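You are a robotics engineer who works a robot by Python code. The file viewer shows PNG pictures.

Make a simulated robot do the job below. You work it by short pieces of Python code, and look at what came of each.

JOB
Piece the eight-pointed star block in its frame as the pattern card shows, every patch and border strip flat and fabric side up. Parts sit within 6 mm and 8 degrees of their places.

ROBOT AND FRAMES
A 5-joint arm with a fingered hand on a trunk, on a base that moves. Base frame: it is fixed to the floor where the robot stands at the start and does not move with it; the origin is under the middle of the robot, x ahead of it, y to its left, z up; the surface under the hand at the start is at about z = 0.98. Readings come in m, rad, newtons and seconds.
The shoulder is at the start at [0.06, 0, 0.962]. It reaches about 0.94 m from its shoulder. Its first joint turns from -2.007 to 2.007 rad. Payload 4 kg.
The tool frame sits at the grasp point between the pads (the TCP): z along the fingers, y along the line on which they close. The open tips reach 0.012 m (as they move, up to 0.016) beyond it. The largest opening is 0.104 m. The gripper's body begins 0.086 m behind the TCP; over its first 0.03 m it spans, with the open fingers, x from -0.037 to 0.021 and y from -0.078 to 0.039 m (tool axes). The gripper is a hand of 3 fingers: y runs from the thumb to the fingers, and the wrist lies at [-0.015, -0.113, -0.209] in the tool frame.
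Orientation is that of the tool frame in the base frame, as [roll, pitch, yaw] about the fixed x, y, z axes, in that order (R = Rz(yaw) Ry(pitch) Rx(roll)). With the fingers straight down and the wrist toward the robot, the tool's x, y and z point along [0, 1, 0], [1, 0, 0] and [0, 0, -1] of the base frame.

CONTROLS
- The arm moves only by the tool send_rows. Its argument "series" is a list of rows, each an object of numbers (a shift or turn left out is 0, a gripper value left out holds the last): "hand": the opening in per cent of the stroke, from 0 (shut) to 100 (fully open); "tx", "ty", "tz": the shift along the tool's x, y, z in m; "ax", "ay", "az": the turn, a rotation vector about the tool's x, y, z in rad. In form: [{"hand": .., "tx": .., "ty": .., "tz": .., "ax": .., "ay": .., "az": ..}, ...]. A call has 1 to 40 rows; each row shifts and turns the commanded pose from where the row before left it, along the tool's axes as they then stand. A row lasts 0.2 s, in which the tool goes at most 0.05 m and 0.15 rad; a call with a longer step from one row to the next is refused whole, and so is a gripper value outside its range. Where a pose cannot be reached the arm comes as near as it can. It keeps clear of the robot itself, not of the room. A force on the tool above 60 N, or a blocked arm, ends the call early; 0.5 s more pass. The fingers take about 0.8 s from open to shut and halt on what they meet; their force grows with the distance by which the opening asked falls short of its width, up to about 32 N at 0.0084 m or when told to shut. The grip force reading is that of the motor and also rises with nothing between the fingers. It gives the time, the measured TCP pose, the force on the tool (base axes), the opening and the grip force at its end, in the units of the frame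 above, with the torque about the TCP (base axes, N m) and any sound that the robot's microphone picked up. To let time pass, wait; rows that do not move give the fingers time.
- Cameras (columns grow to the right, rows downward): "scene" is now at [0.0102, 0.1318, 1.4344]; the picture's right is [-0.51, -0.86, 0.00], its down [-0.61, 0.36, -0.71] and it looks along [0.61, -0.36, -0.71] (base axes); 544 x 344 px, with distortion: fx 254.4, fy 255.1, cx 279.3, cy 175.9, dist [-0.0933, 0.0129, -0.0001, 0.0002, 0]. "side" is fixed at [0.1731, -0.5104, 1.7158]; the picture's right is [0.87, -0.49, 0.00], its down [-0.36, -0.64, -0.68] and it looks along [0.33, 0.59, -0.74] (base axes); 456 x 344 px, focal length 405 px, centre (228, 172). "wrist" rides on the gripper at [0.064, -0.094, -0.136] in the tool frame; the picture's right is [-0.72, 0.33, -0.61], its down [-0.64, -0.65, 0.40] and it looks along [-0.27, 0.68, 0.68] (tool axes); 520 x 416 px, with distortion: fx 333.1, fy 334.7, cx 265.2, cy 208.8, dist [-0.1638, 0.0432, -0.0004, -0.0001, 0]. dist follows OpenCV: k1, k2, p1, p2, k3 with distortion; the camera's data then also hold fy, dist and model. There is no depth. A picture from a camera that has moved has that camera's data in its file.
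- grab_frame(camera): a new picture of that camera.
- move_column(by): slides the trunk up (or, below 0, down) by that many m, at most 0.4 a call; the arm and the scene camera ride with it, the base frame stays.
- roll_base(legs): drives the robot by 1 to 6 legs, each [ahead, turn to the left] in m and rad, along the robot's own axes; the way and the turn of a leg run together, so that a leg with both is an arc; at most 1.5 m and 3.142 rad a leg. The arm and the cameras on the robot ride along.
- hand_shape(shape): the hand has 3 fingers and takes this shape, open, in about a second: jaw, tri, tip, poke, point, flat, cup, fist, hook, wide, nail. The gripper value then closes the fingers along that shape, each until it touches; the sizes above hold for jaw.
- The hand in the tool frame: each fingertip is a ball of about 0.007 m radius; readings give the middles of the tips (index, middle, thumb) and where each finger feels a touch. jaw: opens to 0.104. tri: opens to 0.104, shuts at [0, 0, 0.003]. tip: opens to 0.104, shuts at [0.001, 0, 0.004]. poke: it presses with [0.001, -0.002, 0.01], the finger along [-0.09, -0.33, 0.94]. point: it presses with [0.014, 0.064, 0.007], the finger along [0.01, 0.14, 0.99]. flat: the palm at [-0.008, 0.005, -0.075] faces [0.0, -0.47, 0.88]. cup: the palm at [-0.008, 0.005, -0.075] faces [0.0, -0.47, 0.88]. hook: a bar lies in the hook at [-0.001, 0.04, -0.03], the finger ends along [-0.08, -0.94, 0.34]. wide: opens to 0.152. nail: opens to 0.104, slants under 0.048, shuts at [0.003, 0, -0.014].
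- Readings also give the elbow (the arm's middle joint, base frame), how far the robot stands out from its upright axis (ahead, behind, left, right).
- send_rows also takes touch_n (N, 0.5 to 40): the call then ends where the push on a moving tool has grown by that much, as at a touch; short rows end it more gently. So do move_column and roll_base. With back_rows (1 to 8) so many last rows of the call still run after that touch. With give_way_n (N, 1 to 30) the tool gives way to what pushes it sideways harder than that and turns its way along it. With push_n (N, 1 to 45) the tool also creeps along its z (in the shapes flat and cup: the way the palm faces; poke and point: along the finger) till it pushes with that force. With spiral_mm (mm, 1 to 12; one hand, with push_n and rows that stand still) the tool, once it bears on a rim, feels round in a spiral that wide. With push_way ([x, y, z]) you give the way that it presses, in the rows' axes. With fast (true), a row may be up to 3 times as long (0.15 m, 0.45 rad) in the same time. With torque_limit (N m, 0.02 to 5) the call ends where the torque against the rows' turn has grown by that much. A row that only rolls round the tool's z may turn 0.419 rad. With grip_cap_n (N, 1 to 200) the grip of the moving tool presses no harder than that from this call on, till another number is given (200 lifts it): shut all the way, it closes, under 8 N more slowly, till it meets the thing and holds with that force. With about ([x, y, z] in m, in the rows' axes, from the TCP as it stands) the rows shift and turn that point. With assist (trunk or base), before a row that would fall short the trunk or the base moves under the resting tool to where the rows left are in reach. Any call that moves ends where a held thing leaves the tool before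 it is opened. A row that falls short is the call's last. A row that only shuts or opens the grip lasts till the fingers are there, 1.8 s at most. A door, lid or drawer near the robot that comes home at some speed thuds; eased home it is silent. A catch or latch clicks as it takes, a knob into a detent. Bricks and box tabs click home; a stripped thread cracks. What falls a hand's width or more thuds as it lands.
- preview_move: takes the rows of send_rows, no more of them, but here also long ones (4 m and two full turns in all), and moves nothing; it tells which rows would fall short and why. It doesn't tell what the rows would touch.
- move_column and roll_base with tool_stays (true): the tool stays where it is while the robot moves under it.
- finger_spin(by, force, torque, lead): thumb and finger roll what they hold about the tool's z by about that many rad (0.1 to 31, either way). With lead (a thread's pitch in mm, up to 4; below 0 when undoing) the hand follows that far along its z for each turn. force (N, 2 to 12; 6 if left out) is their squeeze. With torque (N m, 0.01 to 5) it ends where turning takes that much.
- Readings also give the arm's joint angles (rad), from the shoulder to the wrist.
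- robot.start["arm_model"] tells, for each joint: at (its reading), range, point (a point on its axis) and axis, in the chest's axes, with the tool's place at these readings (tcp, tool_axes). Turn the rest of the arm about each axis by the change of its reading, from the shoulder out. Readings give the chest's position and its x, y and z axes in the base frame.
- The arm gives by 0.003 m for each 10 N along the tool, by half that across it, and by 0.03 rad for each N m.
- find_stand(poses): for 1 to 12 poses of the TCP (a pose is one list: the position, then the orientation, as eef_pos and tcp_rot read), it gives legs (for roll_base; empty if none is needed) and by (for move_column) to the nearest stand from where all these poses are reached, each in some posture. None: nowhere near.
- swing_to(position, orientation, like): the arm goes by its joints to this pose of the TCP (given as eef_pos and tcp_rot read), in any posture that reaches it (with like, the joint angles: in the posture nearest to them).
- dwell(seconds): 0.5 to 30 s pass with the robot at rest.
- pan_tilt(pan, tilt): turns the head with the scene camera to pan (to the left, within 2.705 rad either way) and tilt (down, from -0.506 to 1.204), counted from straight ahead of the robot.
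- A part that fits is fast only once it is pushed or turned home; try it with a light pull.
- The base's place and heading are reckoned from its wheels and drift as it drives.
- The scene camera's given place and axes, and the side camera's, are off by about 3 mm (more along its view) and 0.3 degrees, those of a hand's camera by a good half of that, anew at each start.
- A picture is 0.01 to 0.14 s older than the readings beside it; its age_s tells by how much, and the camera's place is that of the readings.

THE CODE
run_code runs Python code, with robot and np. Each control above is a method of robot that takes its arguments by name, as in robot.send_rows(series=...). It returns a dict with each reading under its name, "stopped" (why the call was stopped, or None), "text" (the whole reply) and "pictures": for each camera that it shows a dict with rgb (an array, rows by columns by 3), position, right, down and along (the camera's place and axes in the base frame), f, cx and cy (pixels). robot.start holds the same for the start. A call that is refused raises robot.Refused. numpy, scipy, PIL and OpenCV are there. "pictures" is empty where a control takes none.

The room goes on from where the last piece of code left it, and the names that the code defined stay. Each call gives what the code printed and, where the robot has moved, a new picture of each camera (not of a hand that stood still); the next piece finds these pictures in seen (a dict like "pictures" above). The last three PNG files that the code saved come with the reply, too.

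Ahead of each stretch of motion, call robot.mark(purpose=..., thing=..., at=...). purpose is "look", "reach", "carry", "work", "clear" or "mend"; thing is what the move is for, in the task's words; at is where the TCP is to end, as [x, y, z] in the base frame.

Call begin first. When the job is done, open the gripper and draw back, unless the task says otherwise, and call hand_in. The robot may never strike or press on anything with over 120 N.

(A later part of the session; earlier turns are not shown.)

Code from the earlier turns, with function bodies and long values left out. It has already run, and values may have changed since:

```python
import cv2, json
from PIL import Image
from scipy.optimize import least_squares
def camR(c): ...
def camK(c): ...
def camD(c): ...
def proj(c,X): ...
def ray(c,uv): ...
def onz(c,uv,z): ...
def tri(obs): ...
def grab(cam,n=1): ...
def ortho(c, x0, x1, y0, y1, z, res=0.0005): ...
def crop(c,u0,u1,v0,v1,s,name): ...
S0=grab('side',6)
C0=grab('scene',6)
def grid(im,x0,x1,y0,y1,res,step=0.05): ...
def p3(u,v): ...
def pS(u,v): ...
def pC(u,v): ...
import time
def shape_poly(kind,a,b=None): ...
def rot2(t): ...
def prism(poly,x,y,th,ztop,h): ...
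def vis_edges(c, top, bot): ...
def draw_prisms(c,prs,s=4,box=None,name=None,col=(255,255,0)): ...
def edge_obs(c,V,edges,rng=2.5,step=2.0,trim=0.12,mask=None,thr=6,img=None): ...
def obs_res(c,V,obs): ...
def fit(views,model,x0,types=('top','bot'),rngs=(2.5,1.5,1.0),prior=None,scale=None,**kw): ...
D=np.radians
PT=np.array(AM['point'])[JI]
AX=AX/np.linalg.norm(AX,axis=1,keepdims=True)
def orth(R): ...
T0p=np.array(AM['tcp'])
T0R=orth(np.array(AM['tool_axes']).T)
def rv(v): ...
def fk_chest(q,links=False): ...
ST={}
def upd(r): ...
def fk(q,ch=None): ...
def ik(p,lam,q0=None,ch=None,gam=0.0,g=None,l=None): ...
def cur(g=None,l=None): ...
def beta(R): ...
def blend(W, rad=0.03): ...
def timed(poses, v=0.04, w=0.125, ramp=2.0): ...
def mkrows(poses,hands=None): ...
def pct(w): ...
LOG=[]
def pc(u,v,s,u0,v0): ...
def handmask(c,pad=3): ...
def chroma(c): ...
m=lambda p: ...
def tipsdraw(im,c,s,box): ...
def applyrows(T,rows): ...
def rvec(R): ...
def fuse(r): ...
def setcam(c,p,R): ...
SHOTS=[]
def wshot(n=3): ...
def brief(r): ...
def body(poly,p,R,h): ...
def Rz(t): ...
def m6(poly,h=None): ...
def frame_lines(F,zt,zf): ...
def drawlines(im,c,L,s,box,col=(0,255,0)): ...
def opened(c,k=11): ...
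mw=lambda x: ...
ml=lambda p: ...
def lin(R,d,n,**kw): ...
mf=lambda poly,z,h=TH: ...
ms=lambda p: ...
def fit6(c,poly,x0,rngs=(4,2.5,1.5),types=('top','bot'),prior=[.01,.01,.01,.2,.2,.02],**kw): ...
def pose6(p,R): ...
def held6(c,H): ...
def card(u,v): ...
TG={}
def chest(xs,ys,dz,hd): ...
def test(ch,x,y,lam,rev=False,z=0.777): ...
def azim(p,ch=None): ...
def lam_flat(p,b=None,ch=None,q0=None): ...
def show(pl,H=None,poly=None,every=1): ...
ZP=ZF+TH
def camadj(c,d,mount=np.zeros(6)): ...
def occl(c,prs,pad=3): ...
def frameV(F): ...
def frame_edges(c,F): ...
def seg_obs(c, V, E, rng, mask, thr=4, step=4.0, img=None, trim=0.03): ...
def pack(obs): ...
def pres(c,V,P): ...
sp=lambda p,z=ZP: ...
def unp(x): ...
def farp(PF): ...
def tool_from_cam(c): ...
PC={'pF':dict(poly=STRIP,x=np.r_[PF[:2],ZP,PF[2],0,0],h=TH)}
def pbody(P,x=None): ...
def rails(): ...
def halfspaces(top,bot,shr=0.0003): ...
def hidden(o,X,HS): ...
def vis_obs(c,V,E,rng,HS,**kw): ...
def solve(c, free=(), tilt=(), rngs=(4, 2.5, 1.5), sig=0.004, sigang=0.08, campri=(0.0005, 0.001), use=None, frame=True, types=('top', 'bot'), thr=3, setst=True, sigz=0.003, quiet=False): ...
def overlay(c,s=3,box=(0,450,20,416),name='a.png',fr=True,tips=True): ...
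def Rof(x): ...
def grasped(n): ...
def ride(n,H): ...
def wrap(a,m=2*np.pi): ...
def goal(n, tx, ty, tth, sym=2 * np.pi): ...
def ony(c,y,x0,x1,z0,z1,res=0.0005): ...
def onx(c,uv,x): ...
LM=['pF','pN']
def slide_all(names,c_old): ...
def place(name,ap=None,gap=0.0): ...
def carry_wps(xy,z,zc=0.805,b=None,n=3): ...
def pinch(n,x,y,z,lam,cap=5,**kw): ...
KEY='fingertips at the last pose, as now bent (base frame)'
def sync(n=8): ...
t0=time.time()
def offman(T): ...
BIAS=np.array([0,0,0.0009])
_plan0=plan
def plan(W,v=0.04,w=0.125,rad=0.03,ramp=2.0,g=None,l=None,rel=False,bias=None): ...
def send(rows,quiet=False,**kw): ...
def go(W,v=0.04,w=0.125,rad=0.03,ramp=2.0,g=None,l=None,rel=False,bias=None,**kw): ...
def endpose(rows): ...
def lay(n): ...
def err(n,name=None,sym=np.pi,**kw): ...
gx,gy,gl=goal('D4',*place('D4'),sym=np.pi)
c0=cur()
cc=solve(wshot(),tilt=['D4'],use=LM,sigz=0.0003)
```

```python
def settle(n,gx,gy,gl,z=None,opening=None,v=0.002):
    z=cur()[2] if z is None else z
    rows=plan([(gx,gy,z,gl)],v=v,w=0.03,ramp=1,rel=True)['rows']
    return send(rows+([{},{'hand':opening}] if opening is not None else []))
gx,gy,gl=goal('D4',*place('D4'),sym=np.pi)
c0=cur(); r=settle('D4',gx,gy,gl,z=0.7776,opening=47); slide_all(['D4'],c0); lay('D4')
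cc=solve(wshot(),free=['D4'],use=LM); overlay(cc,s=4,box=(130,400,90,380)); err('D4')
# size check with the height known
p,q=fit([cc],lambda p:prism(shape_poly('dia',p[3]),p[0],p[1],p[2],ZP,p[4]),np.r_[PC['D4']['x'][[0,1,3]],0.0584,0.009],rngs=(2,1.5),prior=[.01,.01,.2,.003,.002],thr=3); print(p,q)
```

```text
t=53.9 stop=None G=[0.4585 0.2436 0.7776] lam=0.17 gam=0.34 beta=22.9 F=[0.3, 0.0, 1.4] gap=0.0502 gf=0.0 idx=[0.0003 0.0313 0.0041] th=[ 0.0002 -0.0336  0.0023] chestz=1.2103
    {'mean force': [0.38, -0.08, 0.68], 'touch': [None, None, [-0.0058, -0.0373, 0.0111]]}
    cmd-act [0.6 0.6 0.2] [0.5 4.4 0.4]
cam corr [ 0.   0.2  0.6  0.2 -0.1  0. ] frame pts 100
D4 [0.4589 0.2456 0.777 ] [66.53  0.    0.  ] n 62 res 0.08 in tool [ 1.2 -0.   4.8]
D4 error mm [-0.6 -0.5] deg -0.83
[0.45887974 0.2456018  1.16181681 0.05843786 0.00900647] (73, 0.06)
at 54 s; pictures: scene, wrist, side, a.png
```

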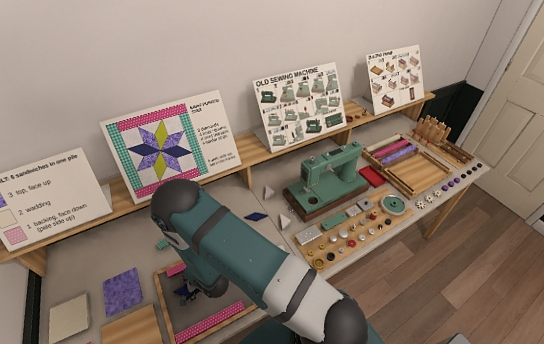

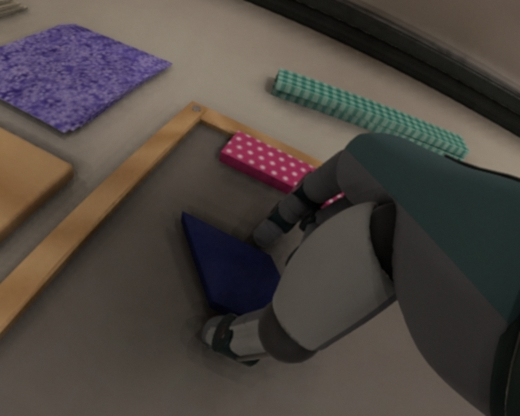

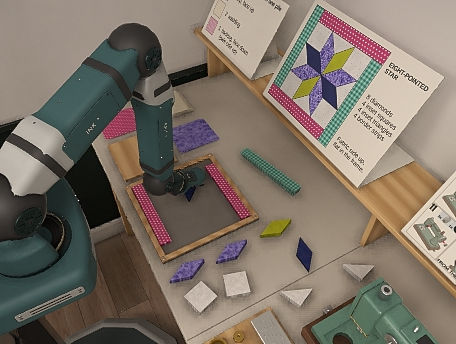

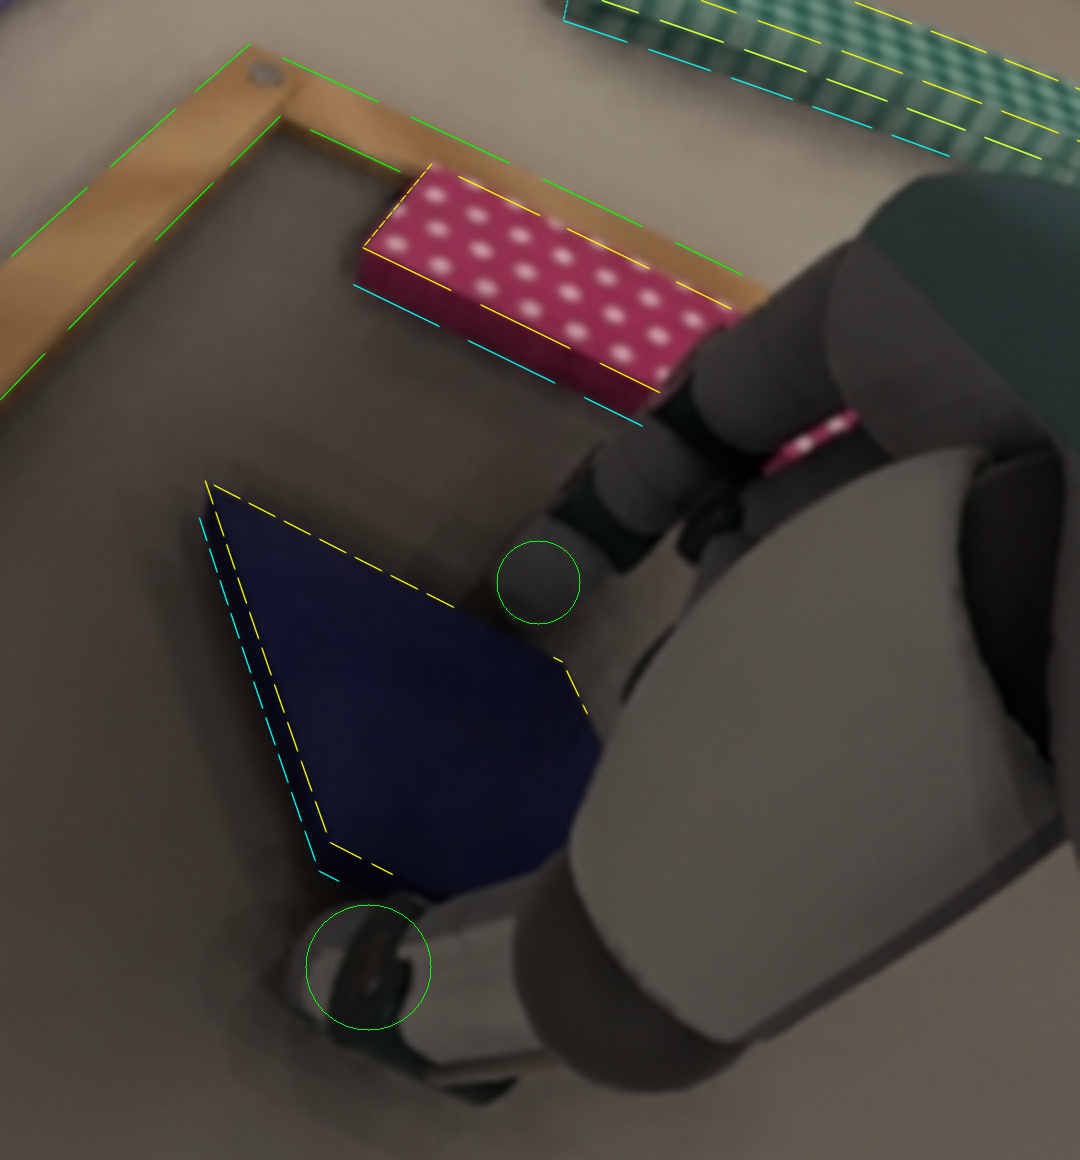

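```python
LM.append('D4')
def reach(x,y,z,lam,opening,zc=0.803,v=0.045,via=None):
    c0=cur(); W=[(c0[0],c0[1],zc,c0[3])]+(via or [])+[(x,y,zc,lam,opening),(x,y,z,lam)]
    pl=plan(W,v=v,rad=0.016); return send(pl['rows'])
robot.mark(purpose='reach',thing='second navy diamond',at=[0.6327,-0.1124,0.773])
r=reach(0.6327,-0.1124,0.772,D(-1.0),54)
cc=solve(wshot(),free=['navy_l'],use=[],frame=False,rngs=(5,2.5,1.5))
overlay(cc,s=3,box=(100,420,130,416))
```

```text
t=56.7 stop=None G=[ 0.6326 -0.1141  0.7724] lam=-0.98 gam=-0.21 beta=-8.2 F=[-0.3, -0.3, 0.3] gap=0.0561 gf=0.1 idx=[0.0004 0.0355 0.0036] th=[ 0.     -0.0355  0.003 ] chestz=1.2103
    cmd-act [0.1 1.7 0.5] [ 0.8 -3.7 -0.4]
cam corr [-0.   0.   0.4 -0.1 -0.1 -0. ] frame pts 0
navy_l [ 0.6336 -0.1129  0.769 ] [66.69  0.    0.  ] n 84 res 0.05 in tool [1.8 0.6 6.6]
at 57 s; pictures: scene, wrist, side, a.png
```

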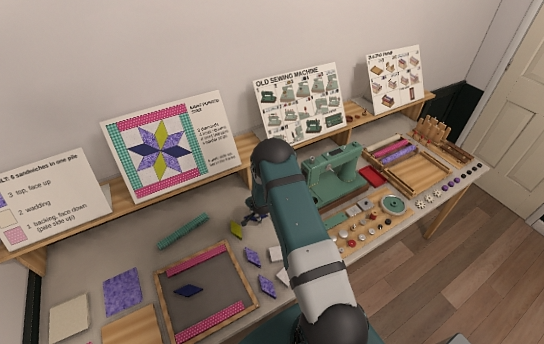

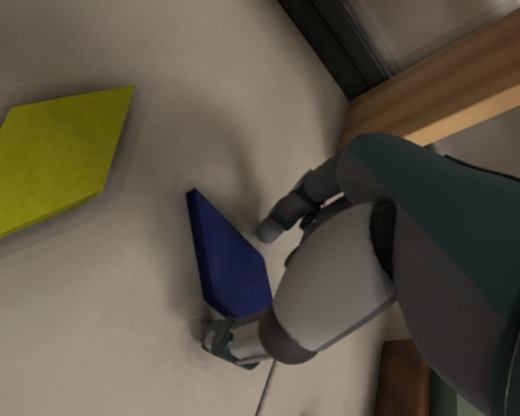

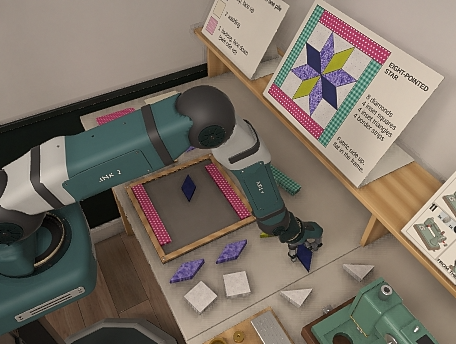

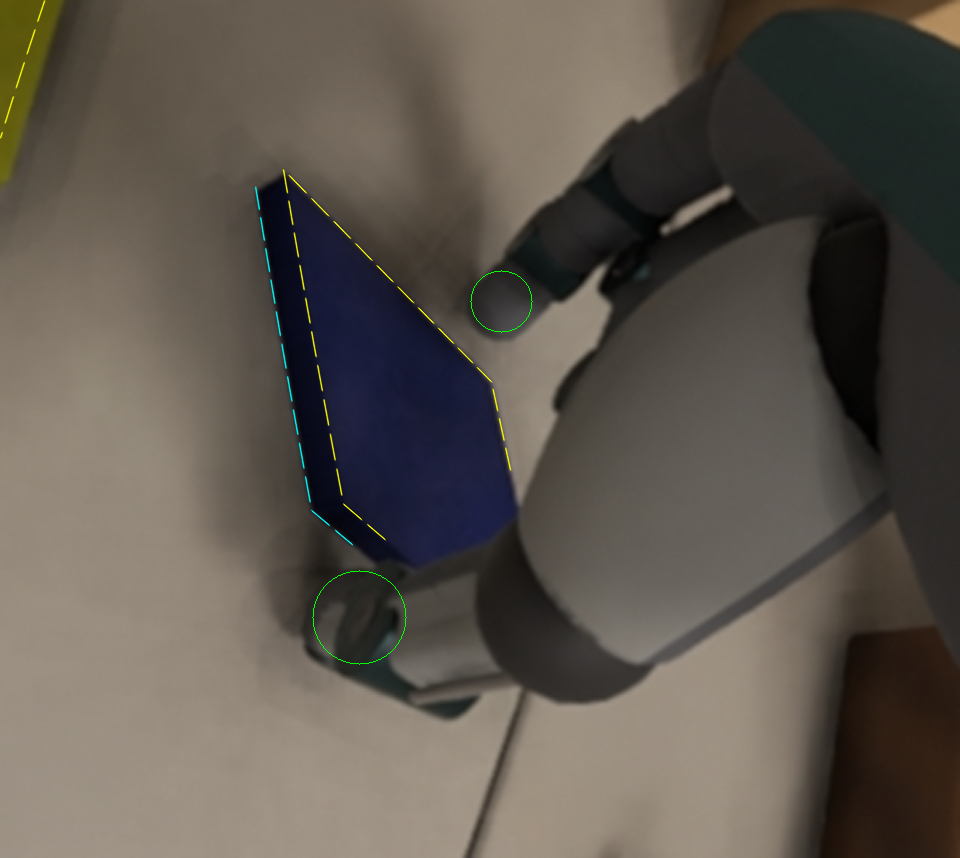

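```python
def pinch(n,x,y,z,lam,cap=5,**kw):
    c0=cur(); rows=[]
    if np.linalg.norm(c0[:3]-[x,y,z])>0.0007 or abs(wrap(c0[3]-lam))>D(1):
        if c0[2]-z>0.012: rows=plan([(x,y,z+0.6*(c0[2]-z),lam),(x,y,z,lam)],v=0.012,rad=0.005,ramp=1.5,rel=True)['rows']
        else: rows=plan([(x,y,z,lam)],v=0.006,ramp=1,rel=True)['rows']
    r=send(rows+[{'hand':0}],grip_cap_n=cap); return r
r=pinch('navy_l',0.6332,-0.1129,0.7696,D(-0.9))
cc=solve(wshot(),free=['navy_l'],use=[],frame=False,rngs=(4,2.5,1.5))
assert r['touch'][0] is not None and r['touch'][2] is not None
H=grasped('navy_l'); tx,ty,tt=place('D8',gap=0.007)
robot.mark(purpose='carry',thing='second navy diamond',at=[*place('D8')[:2],0.78])
pl=plan(carry_wps((tx,ty),0.783,zc=0.802),v=0.04,rad=0.015)
r=send(pl['rows']); PC['D8']=PC.pop('navy_l'); ride('D8',H)
cc=solve(wshot(),tilt=['D8'],use=LM,sigz=0.0003); overlay(cc)
```

```text
t=58.4 stop=None G=[ 0.6332 -0.1118  0.7701] lam=-0.91 gam=-0.08 beta=-8.2 F=[-0.2, -0.8, 1.2] gap=0.0353 gf=5.0 idx=[0.0001 0.024  0.004 ] th=[-0.0001 -0.0285  0.0029] chestz=1.2103
    {'touch': [[-0.0001, 0.0202, 0.0053], None, [0.0004, -0.0241, 0.0027]]}
    cmd-act [ 0.1  0.6 -0.4] [-0.  -5.  -0.3]
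cam corr [ 0.  -0.   0.1  0.   0.   0. ] frame pts 0
navy_l [ 0.6326 -0.1125  0.769 ] [66.72  0.    0.  ] n 69 res 0.06 in tool [-0.6 -1.   4.3]
t=61.3 stop=None G=[0.4149 0.1386 0.7833] lam=31.34 gam=-0.17 beta=-8.2 F=[-0.1, 0.1, -0.6] gap=0.035 gf=5.0 idx=[-0.0009  0.0231  0.0039] th=[-0.0001 -0.0285  0.0029] chestz=1.2103
    {'touch': [[-0.0001, 0.0178, 0.0041], None, [-0.0001, -0.0233, 0.0027]]}
    cmd-act [0.1 1.  0.6] [ 2.1 -2.2  0.6]
cam corr [ 0.2 -0.1  0.8  0.2 -0.2 -0.4] frame pts 80
D8 [0.4155 0.1382 0.7824] [97.76 -1.17 -0.94] n 69 res 0.09 in tool [-0.2 -0.3  4.8]
at 61 s; pictures: scene, wrist, side, a.png
```

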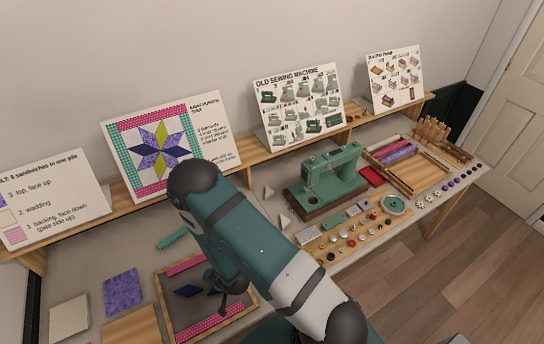

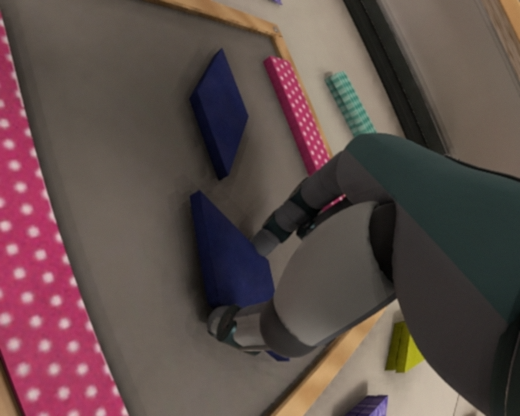

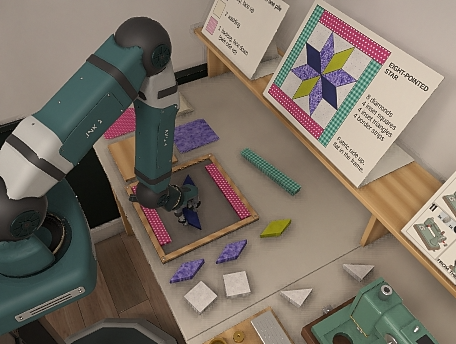

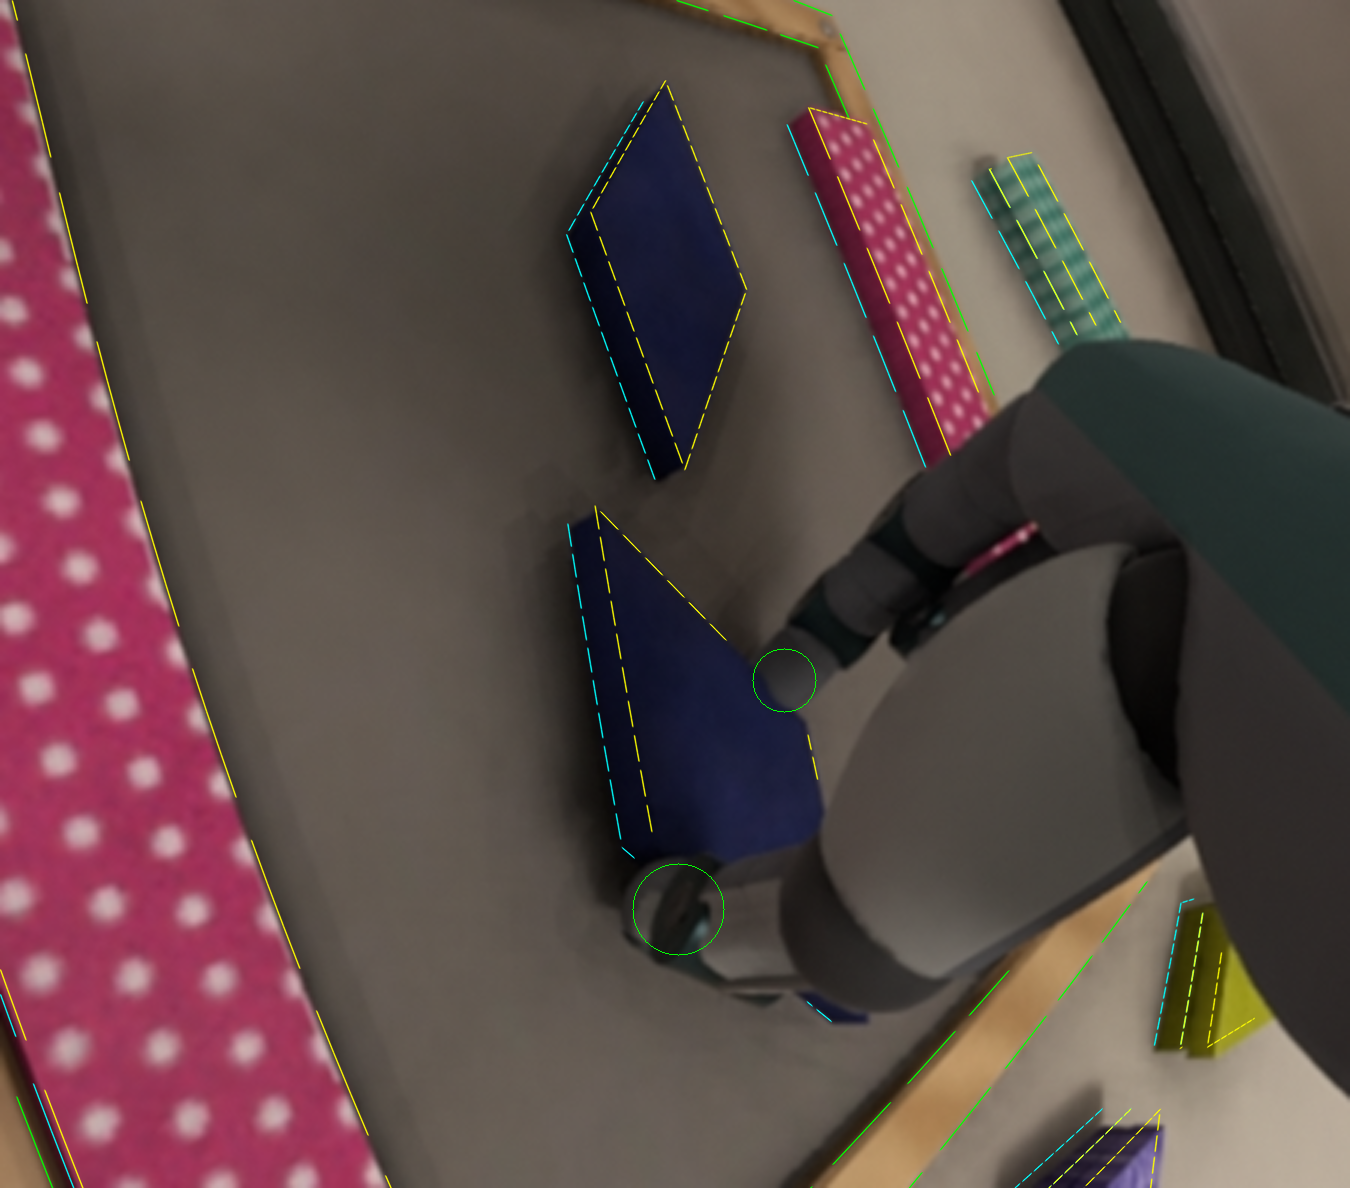

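```python
gx,gy,gl=goal('D8',*place('D8',gap=0.003),sym=np.pi); c0=cur()
r=go([(c0[0],c0[1],0.7782,c0[3]),(gx,gy,0.7782,gl)],v=0.008,w=0.1,rad=0.003,bias=[0,0.0003,0.0])
slide_all(['D8'],c0); lay('D8')
cc=solve(wshot(),free=['D8'],use=LM); overlay(cc); err('D8')
```

```text
t=63.5 stop=None G=[0.4157 0.1441 0.778 ] lam=0.95 gam=-0.21 beta=13.3 F=[0.5, -0.3, 0.2] gap=0.035 gf=4.9 idx=[-0.0009  0.0231  0.0039] th=[-0.0001 -0.0285  0.0029] chestz=1.2103
    {'touch': [[0.0, 0.0177, 0.0037], None, [0.0, -0.0241, 0.0031]]}
    cmd-act [ 0.7 -0.1  0.2] [ 1.  -3.7 -0.5]
cam corr [-0.5 -0.   0.   0.2 -0.1  0.5] frame pts 108
D8 [0.4122 0.1423 0.777 ] [63.22  0.    0.  ] n 46 res 1.04 in tool [-1.9 -3.5  3.7]
D8 error mm [-5.5 -3.7] deg -4.14
at 64 s; pictures: scene, wrist, side, a.png
```

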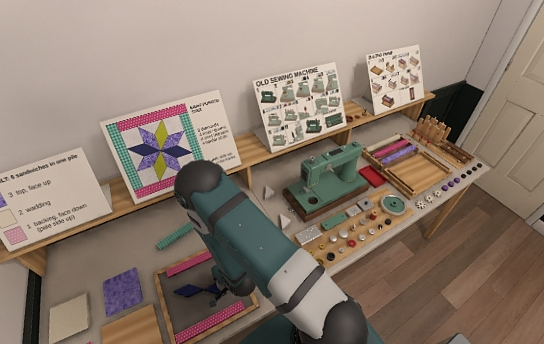

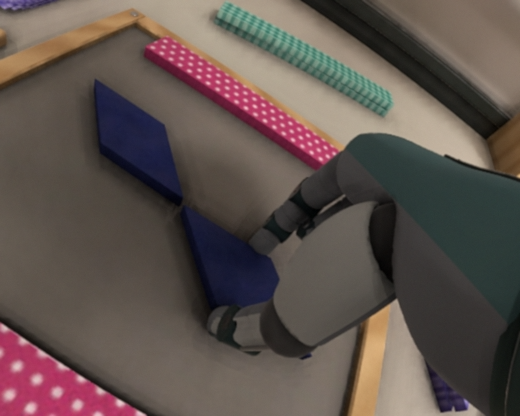

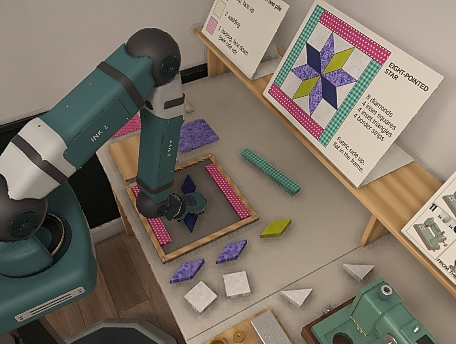

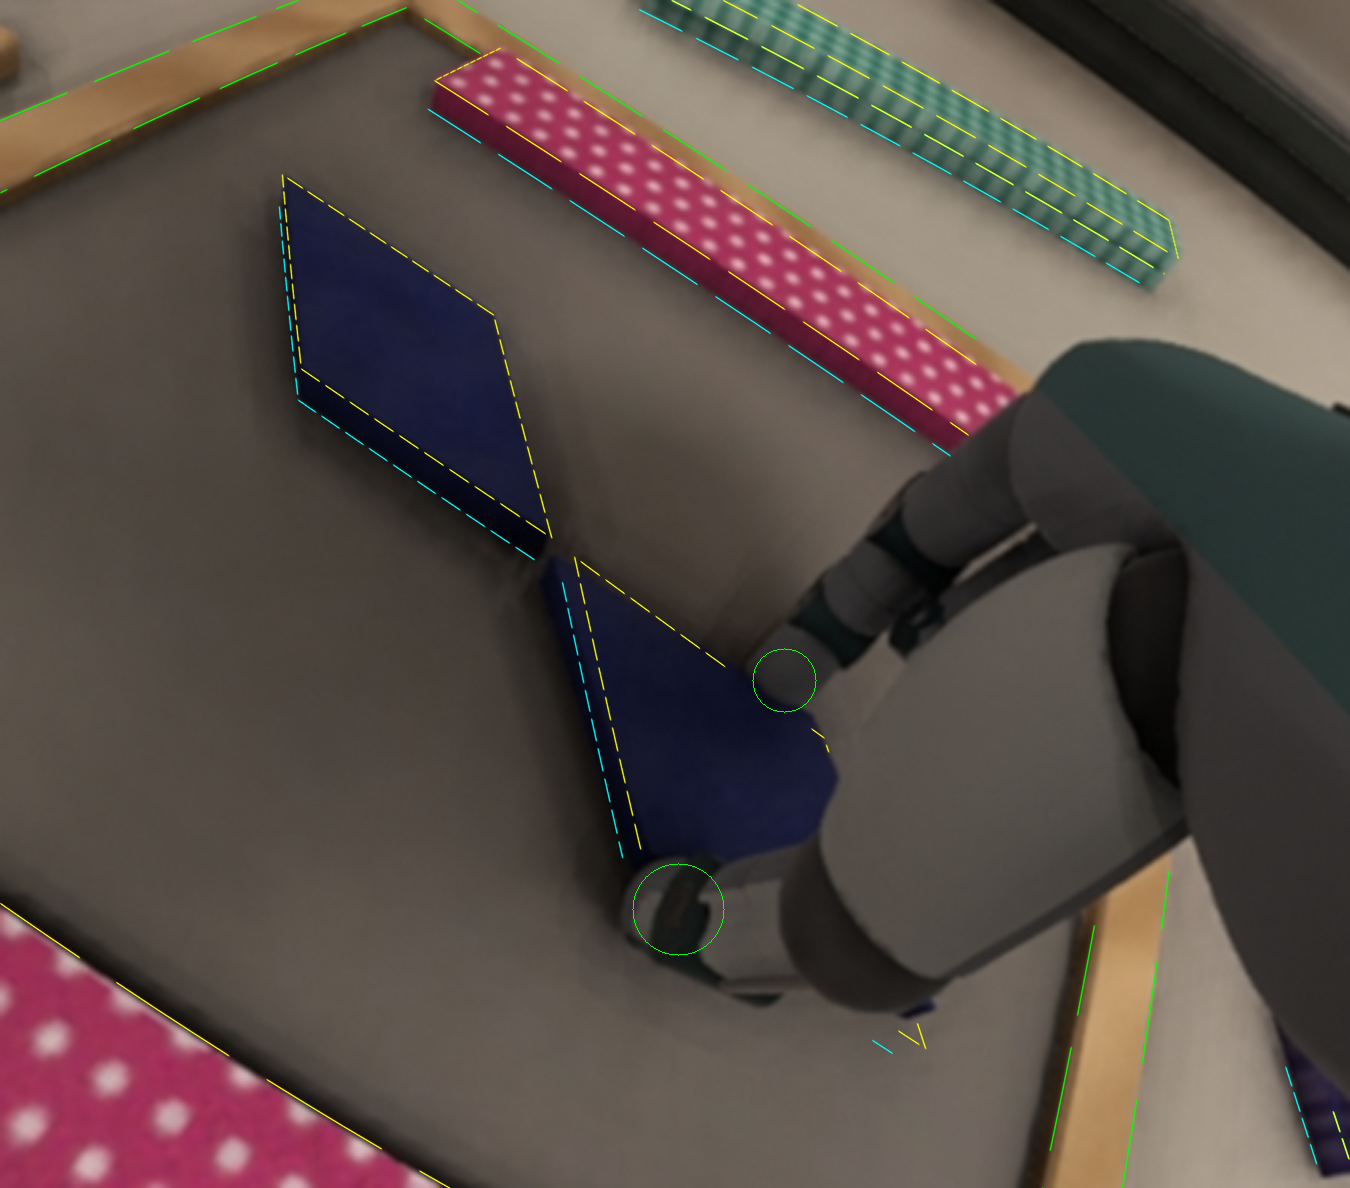

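```python
def coarse(c,n,dxy=0.004,dth=6,step=0.001,sth=1.5,blur=1.0):
    P=PC[n]; im=np.sqrt(c['rgb'].astype(np.float32))*16; im=cv2.GaussianBlur(im,(0,0),blur)
    gx=cv2.Sobel(im,cv2.CV_32F,1,0)/8; gy=cv2.Sobel(im,cv2.CV_32F,0,1)/8
    top,bot=pbody(P); V=np.vstack([top,bot]); E=[e for e in vis_edges(c,top,bot) if e[2] in P.get('types',('top','bot'))]
    ss=np.linspace(0.04,0.96,24)[:,None]; X=np.vstack([V[i]+ss*(V[j]-V[i]) for i,j,t in E]); Tg=np.vstack([np.tile((V[j]-V[i])/np.linalg.norm(V[j]-V[i]),(24,1)) for i,j,t in E])
    HS=[halfspaces(*pbody(PC[m_])) for m_ in PC if m_!=n]+[halfspaces(*b) for b in rails()]
    uv=proj(c,X); H_,W_=im.shape[:2]; ok=(uv[:,0]>4)&(uv[:,0]<W_-5)&(uv[:,1]>4)&(uv[:,1]<H_-5)&~hidden(c['position'],X,HS)
    if 'mask' in c: ok[ok]&=~c['mask'][uv[ok,1].astype(int),uv[ok,0].astype(int)]
    X=X[ok]; Tg=Tg[ok]; tg=proj(c,X+0.001*Tg)-proj(c,X); tg/=np.linalg.norm(tg,axis=1,keepdims=True); nr=np.c_[-tg[:,1],tg[:,0]]
    g=np.arange(-dxy,dxy+1e-9,step); DD=np.array([[a,b,0] for a in g for b in g]); best=(-1,)
    for t in D(np.arange(-dth,dth+1e-9,sth)):
        Y=(X-P['x'][:3])@Rz(t).T+P['x'][:3]; u=proj(c,(Y[None]+DD[:,None]).reshape(-1,3)).reshape(len(DD),-1,2).astype(np.float32)
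        a=cv2.remap(gx,u[...,0],u[...,1],cv2.INTER_LINEAR); b=cv2.remap(gy,u[...,0],u[...,1],cv2.INTER_LINEAR)
        sc=np.sqrt(np.linalg.norm(a*nr[None,:,0,None]+b*nr[None,:,1,None],axis=2)).mean(1)
        k=sc.argmax()
        if sc[k]>best[0]: best=(sc[k],DD[k],t)
    P['x'][:3]+=best[1]; P['x'][3]+=best[2]; print('coarse',n,(best[1][:2]*1000).round(1),np.degrees(best[2]).round(1),round(float(best[0]),2))
def look(free=(),tilt=(),use=None,frame=True,dxy=0.004,dth=6,shot=None,**kw):
    c=wshot() if shot is None else shot
    for n in list(free)+list(tilt):
        if dxy: coarse(c,n,dxy,dth)
    return solve(c,free,tilt,use=LM if use is None else use,frame=frame,**{'rngs':(2.5,1.5),'thr':2,**kw})
tx,ty,tt=place('D8',gap=0.003); PC['D8']['x']=np.r_[tx,ty,ZP,tt+np.pi,0,0]
cc=look(free=['D8'],shot=SHOTS[-1]); overlay(cc,s=4,box=(70,380,60,380)); err('D8')
```

```text
coarse D8 [-1.  2.] 1.5 3.16
cam corr [-0.5 -0.   0.   0.2 -0.2  0.5] frame pts 108
D8 [0.4149 0.1447 0.777 ] [428.88   0.     0.  ] n 61 res 0.1 in tool [ 0.3 -0.7  4.2]
D8 error mm [-2.8 -1.4] deg 1.51
at 64 s; pictures: a.png
```

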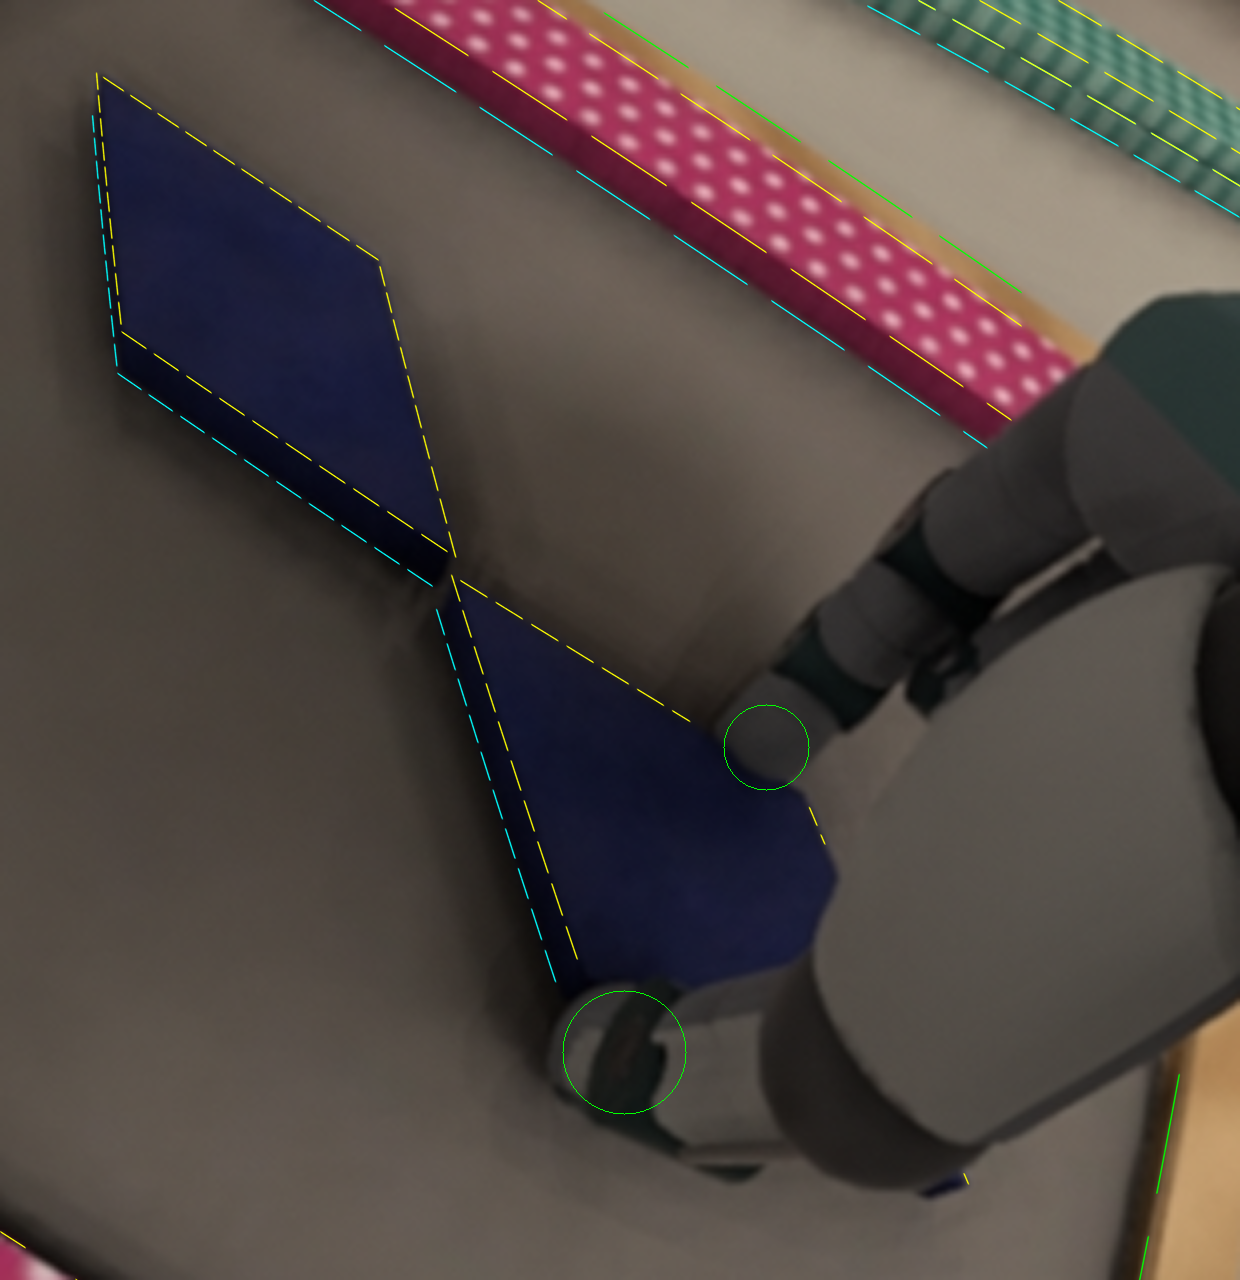

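```python
gx,gy,gl=goal('D8',*place('D8',gap=0.0006),sym=np.pi)
c0=cur(); r=settle('D8',gx,gy,gl,z=0.778,opening=47); slide_all(['D8'],c0); lay('D8')
cc=look(free=['D8','D4'],dxy=0.002,dth=3); overlay(cc,s=3,box=(70,380,60,380)); err('D8'); err('D4'); LM.append('D8')
```

```text
t=65.3 stop=None G=[0.4174 0.1446 0.7783] lam=-0.73 gam=0.31 beta=14.7 F=[0.6, 0.1, -0.5] gap=0.0484 gf=0.1 idx=[-0.0001  0.032   0.0039] th=[ 0.001  -0.0333  0.0036] chestz=1.2103
    {'mean force': [-0.07, -0.23, 0.12]}
    cmd-act [ 1.6  0.2 -0.1] [-2.   1.9  2.5]
coarse D8 [-1. -1.] 0.0 3.46
coarse D4 [-1.  0.] 0.0 3.87
cam corr [ 0.3  0.1  0.2  0.8  0.1 -0.5] frame pts 105
D8 [0.4169 0.145  0.777 ] [427.12   0.     0.  ] n 66 res 0.1 in tool [-0.  -1.2  4.5]
D4 [0.4588 0.2457 0.777 ] [66.48  0.    0.  ] n 111 res 0.07 in tool [97.8 39.3 30.5]
D8 error mm [-0.8 -1. ] deg -0.24
D4 error mm [-0.7 -0.4] deg -0.88
at 65 s; pictures: scene, wrist, side, a.png
```

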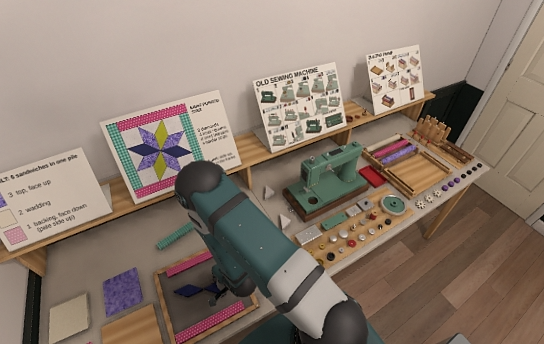

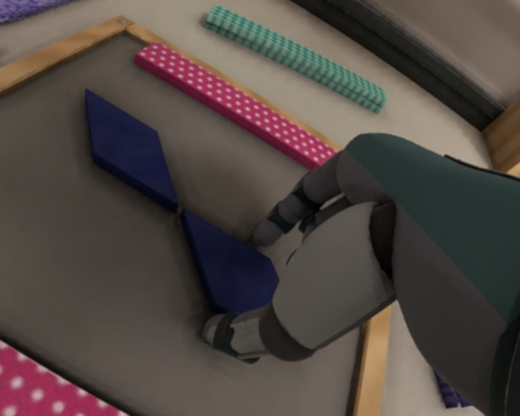

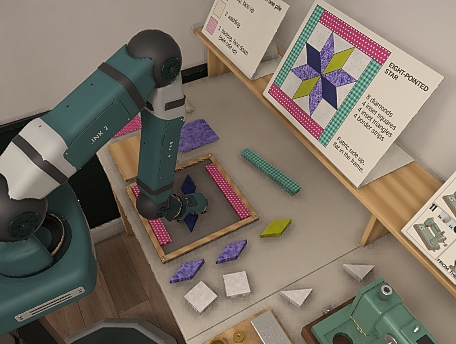

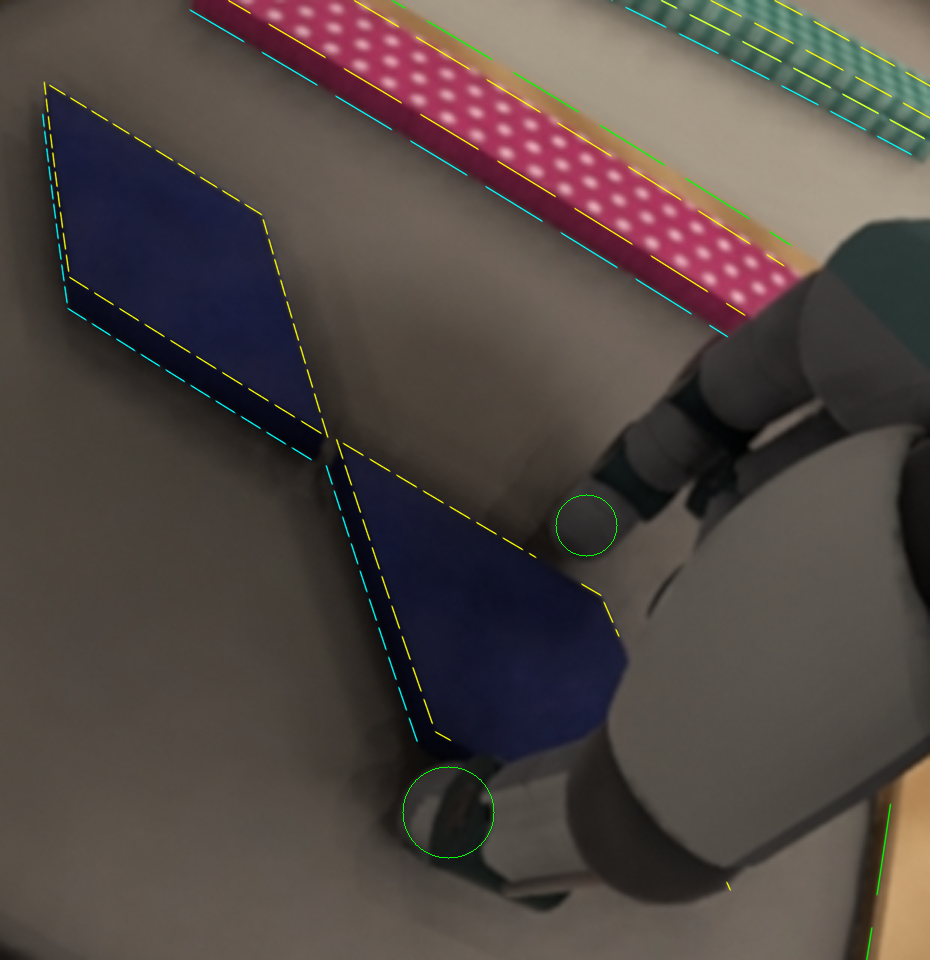

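```python
robot.mark(purpose='look',thing='floor to the right of the base',at=list(ST['p']))
r=robot.pan_tilt(pan=-1.5,tilt=1.1); print(r['text'])
C1=grab('scene',3); print({k:v for k,v in C1.items() if k!='rgb'})
box=(-1.0,0.8,-1.4,0.4)
Image.fromarray(grid(ortho(C1,*box,0.0,0.002),*box,0.002,0.2)).save('a.png'); crop(C1,0,544,0,344,2,'b.png')
```

```text
t: 67.0
eef_pos: [0.4175, 0.1446, 0.7809]
tcp_rot: [3.135, -0.256, 1.56]
force: [-0.3, 0.6, -0.7]
wrist_torque: [-0.02, 0.0, 0.0]
finger_gap: 0.0487
gripper_force: 0.1
shape: tip
fingertips: [[-0.0001, 0.032, 0.0039], [-0.0087, -0.0038, -0.0483], [0.001, -0.0333, 0.0036]]
joint angles: [-0.311, 1.103, 0.0, 2.325, 0.0, -0.981, 0.408]
elbow: [0.3657, 0.0992, 1.3307]
trunk travel left (down, up): [-0.724, 0.266]
robot x, y, heading: [-0.0031, 0.0025, 0.001]
stands out: [0.471, 0.286, 0.326, 0.326]
chest position: [-0.0002, -0.0009, 1.2103]
chest axes: [[1.0, 0.0, 0.0], [0.0, 1.0, -0.0001], [0.0, 0.0001, 1.0]]
head pan, tilt: [-1.499, 1.098]
{'position': array([-0.0554,  0.11  ,  1.6603]), 'right': array([-0.9974, -0.0716,  0.    ]), 'down': array([-0.0638,  0.8882, -0.4549]), 'along': array([ 0.0326, -0.4538, -0.8905]), 'f': 254.4, 'cx': 279.3, 'cy': 175.9, 'fy': 255.1, 'dist': array([-0.0933,  0.0129, -0.0001,  0.0002,  0.    ]), 'model': 'radial', 'age_s': 0.048}
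at 67 s; pictures: scene, wrist, side, a.png, b.png
```

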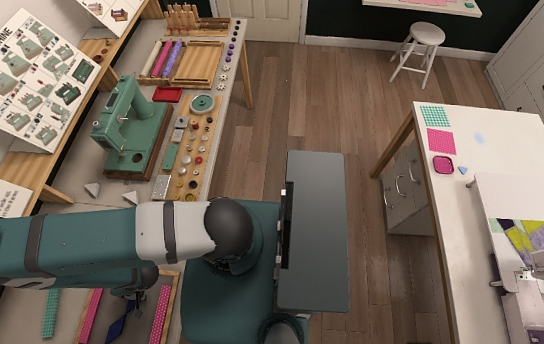

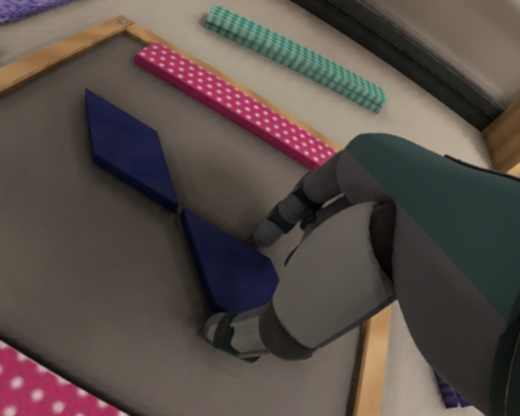

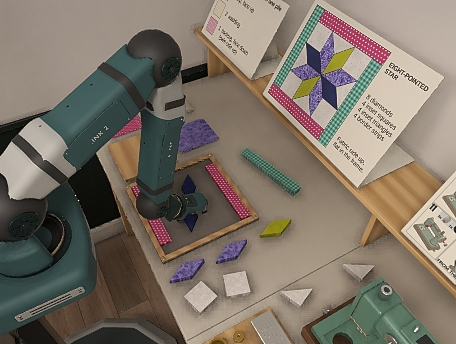

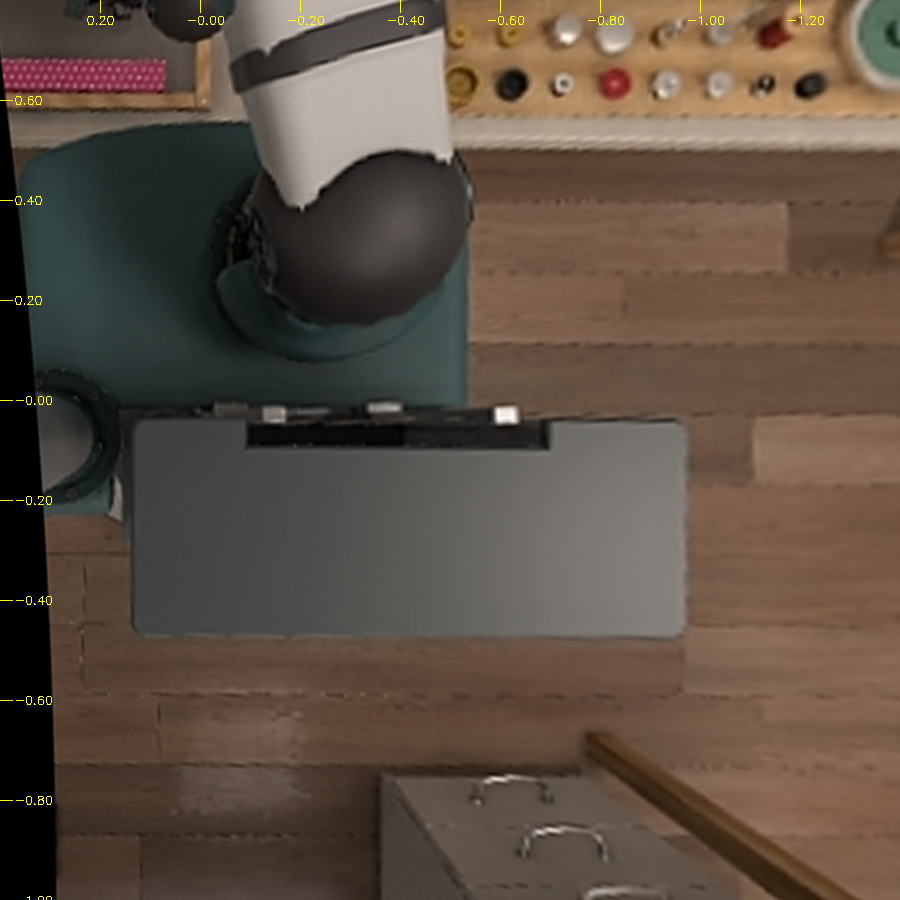

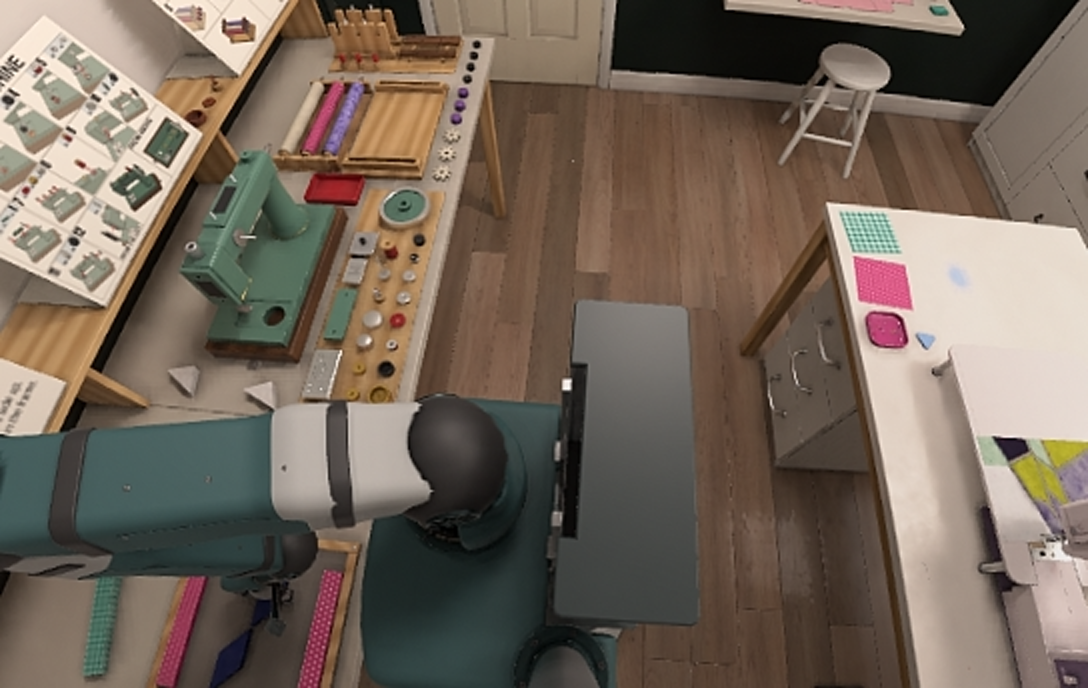

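```python
p2=lambda u,v:(np.array([u,v],float)+.5)/2-.5
print('machine top screw',tri([(S0,p3(1160,866)),(C1,p2(192,247))]))
print('machine far knob',tri([(C0,p3(1108,266)),(C1,p2(243,158))]))
print('machine hole',tri([(S0,p3(1030,1015)),(C1,p2(275,317))]))
ch=chest(0.14,-0.32,0.248,D(45))
picks={'green':(0.612,-0.009,69),'purA':(0.466,-0.013,77),'purB':(0.337,-0.006,75),'sqA':(0.428,-0.102,72),'sqB':(0.335,-0.089,17),'tri1':(0.545,-0.204,44.5),'tri2':(0.725,-0.225,36),'teal':(0.718,0.189,13)}
places={'D1':45,'D2':45,'D3':90,'D5':45,'D6':45,'D7':90,'sFR':90,'sFL':90,'sNL':90,'sNR':90,'tR':67.5,'tL':67.5,'tF':22.5,'tN':22.5,'cL':90,'cR':90}
def test(ch,x,y,lam,rev=False,z=0.775):
    sh=ch[0]+ch[1]@[0.06,0,0]; az=np.arctan2(y-sh[1],x-sh[0]); hd=np.arctan2(ch[1][1,0],ch[1][0,0])
    psi=(lam-az+np.pi/2)%np.pi-np.pi/2; lam=az+psi+(np.pi if rev else 0)
    q0=np.array([hd-az,0.9,1.8,-0.2,-psi]) if not rev else np.array([hd-az,1.0,1.2,1.5,np.sign(psi)*2.6])
    q,e=ik(np.array([x,y,z]),lam,q0,ch)
    return ('' if e<2e-3 else 'XX')+f'(psi{np.degrees(psi):.0f},b{beta(fk(q,ch)[1]):.0f},e{q[2]:.2f})'
print(' '.join(k+test(ch,x,y,D(l)) for k,(x,y,l) in picks.items()))
print(' '.join(k+test(ch,*TG[k][:2],D(l)) for k,l in places.items()))
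```

```text
machine top screw (array([ 0.5824709 , -0.35598624,  1.0386352 ]), [array([-0.77,  1.34]), array([-0.96, -0.09])])
machine far knob (array([ 0.57932888, -0.5719155 ,  1.02772666]), [array([-0.12, -0.07]), array([ 0.14, -0.02])])
machine hole (array([ 0.54214878, -0.34941283,  0.83089455]), [array([-1.41,  2.3 ]), array([-1.58,  0.03])])
green(psi36,b-31,e1.82) purA(psi34,b-28,e2.17) purB(psi17,b-13,e2.34) sqA(psi35,b-29,e2.39) sqB(psi-33,b22,e2.50) tri1(psi29,b-23,e2.23) tri2(psi27,b-22,e1.68) teal(psi-28,b21,e0.75)
D1(psi-11,b6,e1.75) D2(psi-10,b6,e1.59) D3(psi33,b-28,e1.52) D5(psi-19,b13,e1.51) D6(psi-20,b14,e1.68) D7(psi27,b-21,e1.82) sFR(psi40,b-36,e1.79) sFL(psi32,b-27,e1.26) sNL(psi21,b-17,e1.51) sNR(psi27,b-22,e2.00) tR(psi12,b-10,e1.90) tL(psi4,b-4,e1.26) tF(psi-31,b23,e1.51) tN(psi-45,b41,e1.88) cL(psi26,b-21,e1.15) cR(psi35,b-30,e2.06)
at 67 s; pictures: none, as the robot has not moved
```

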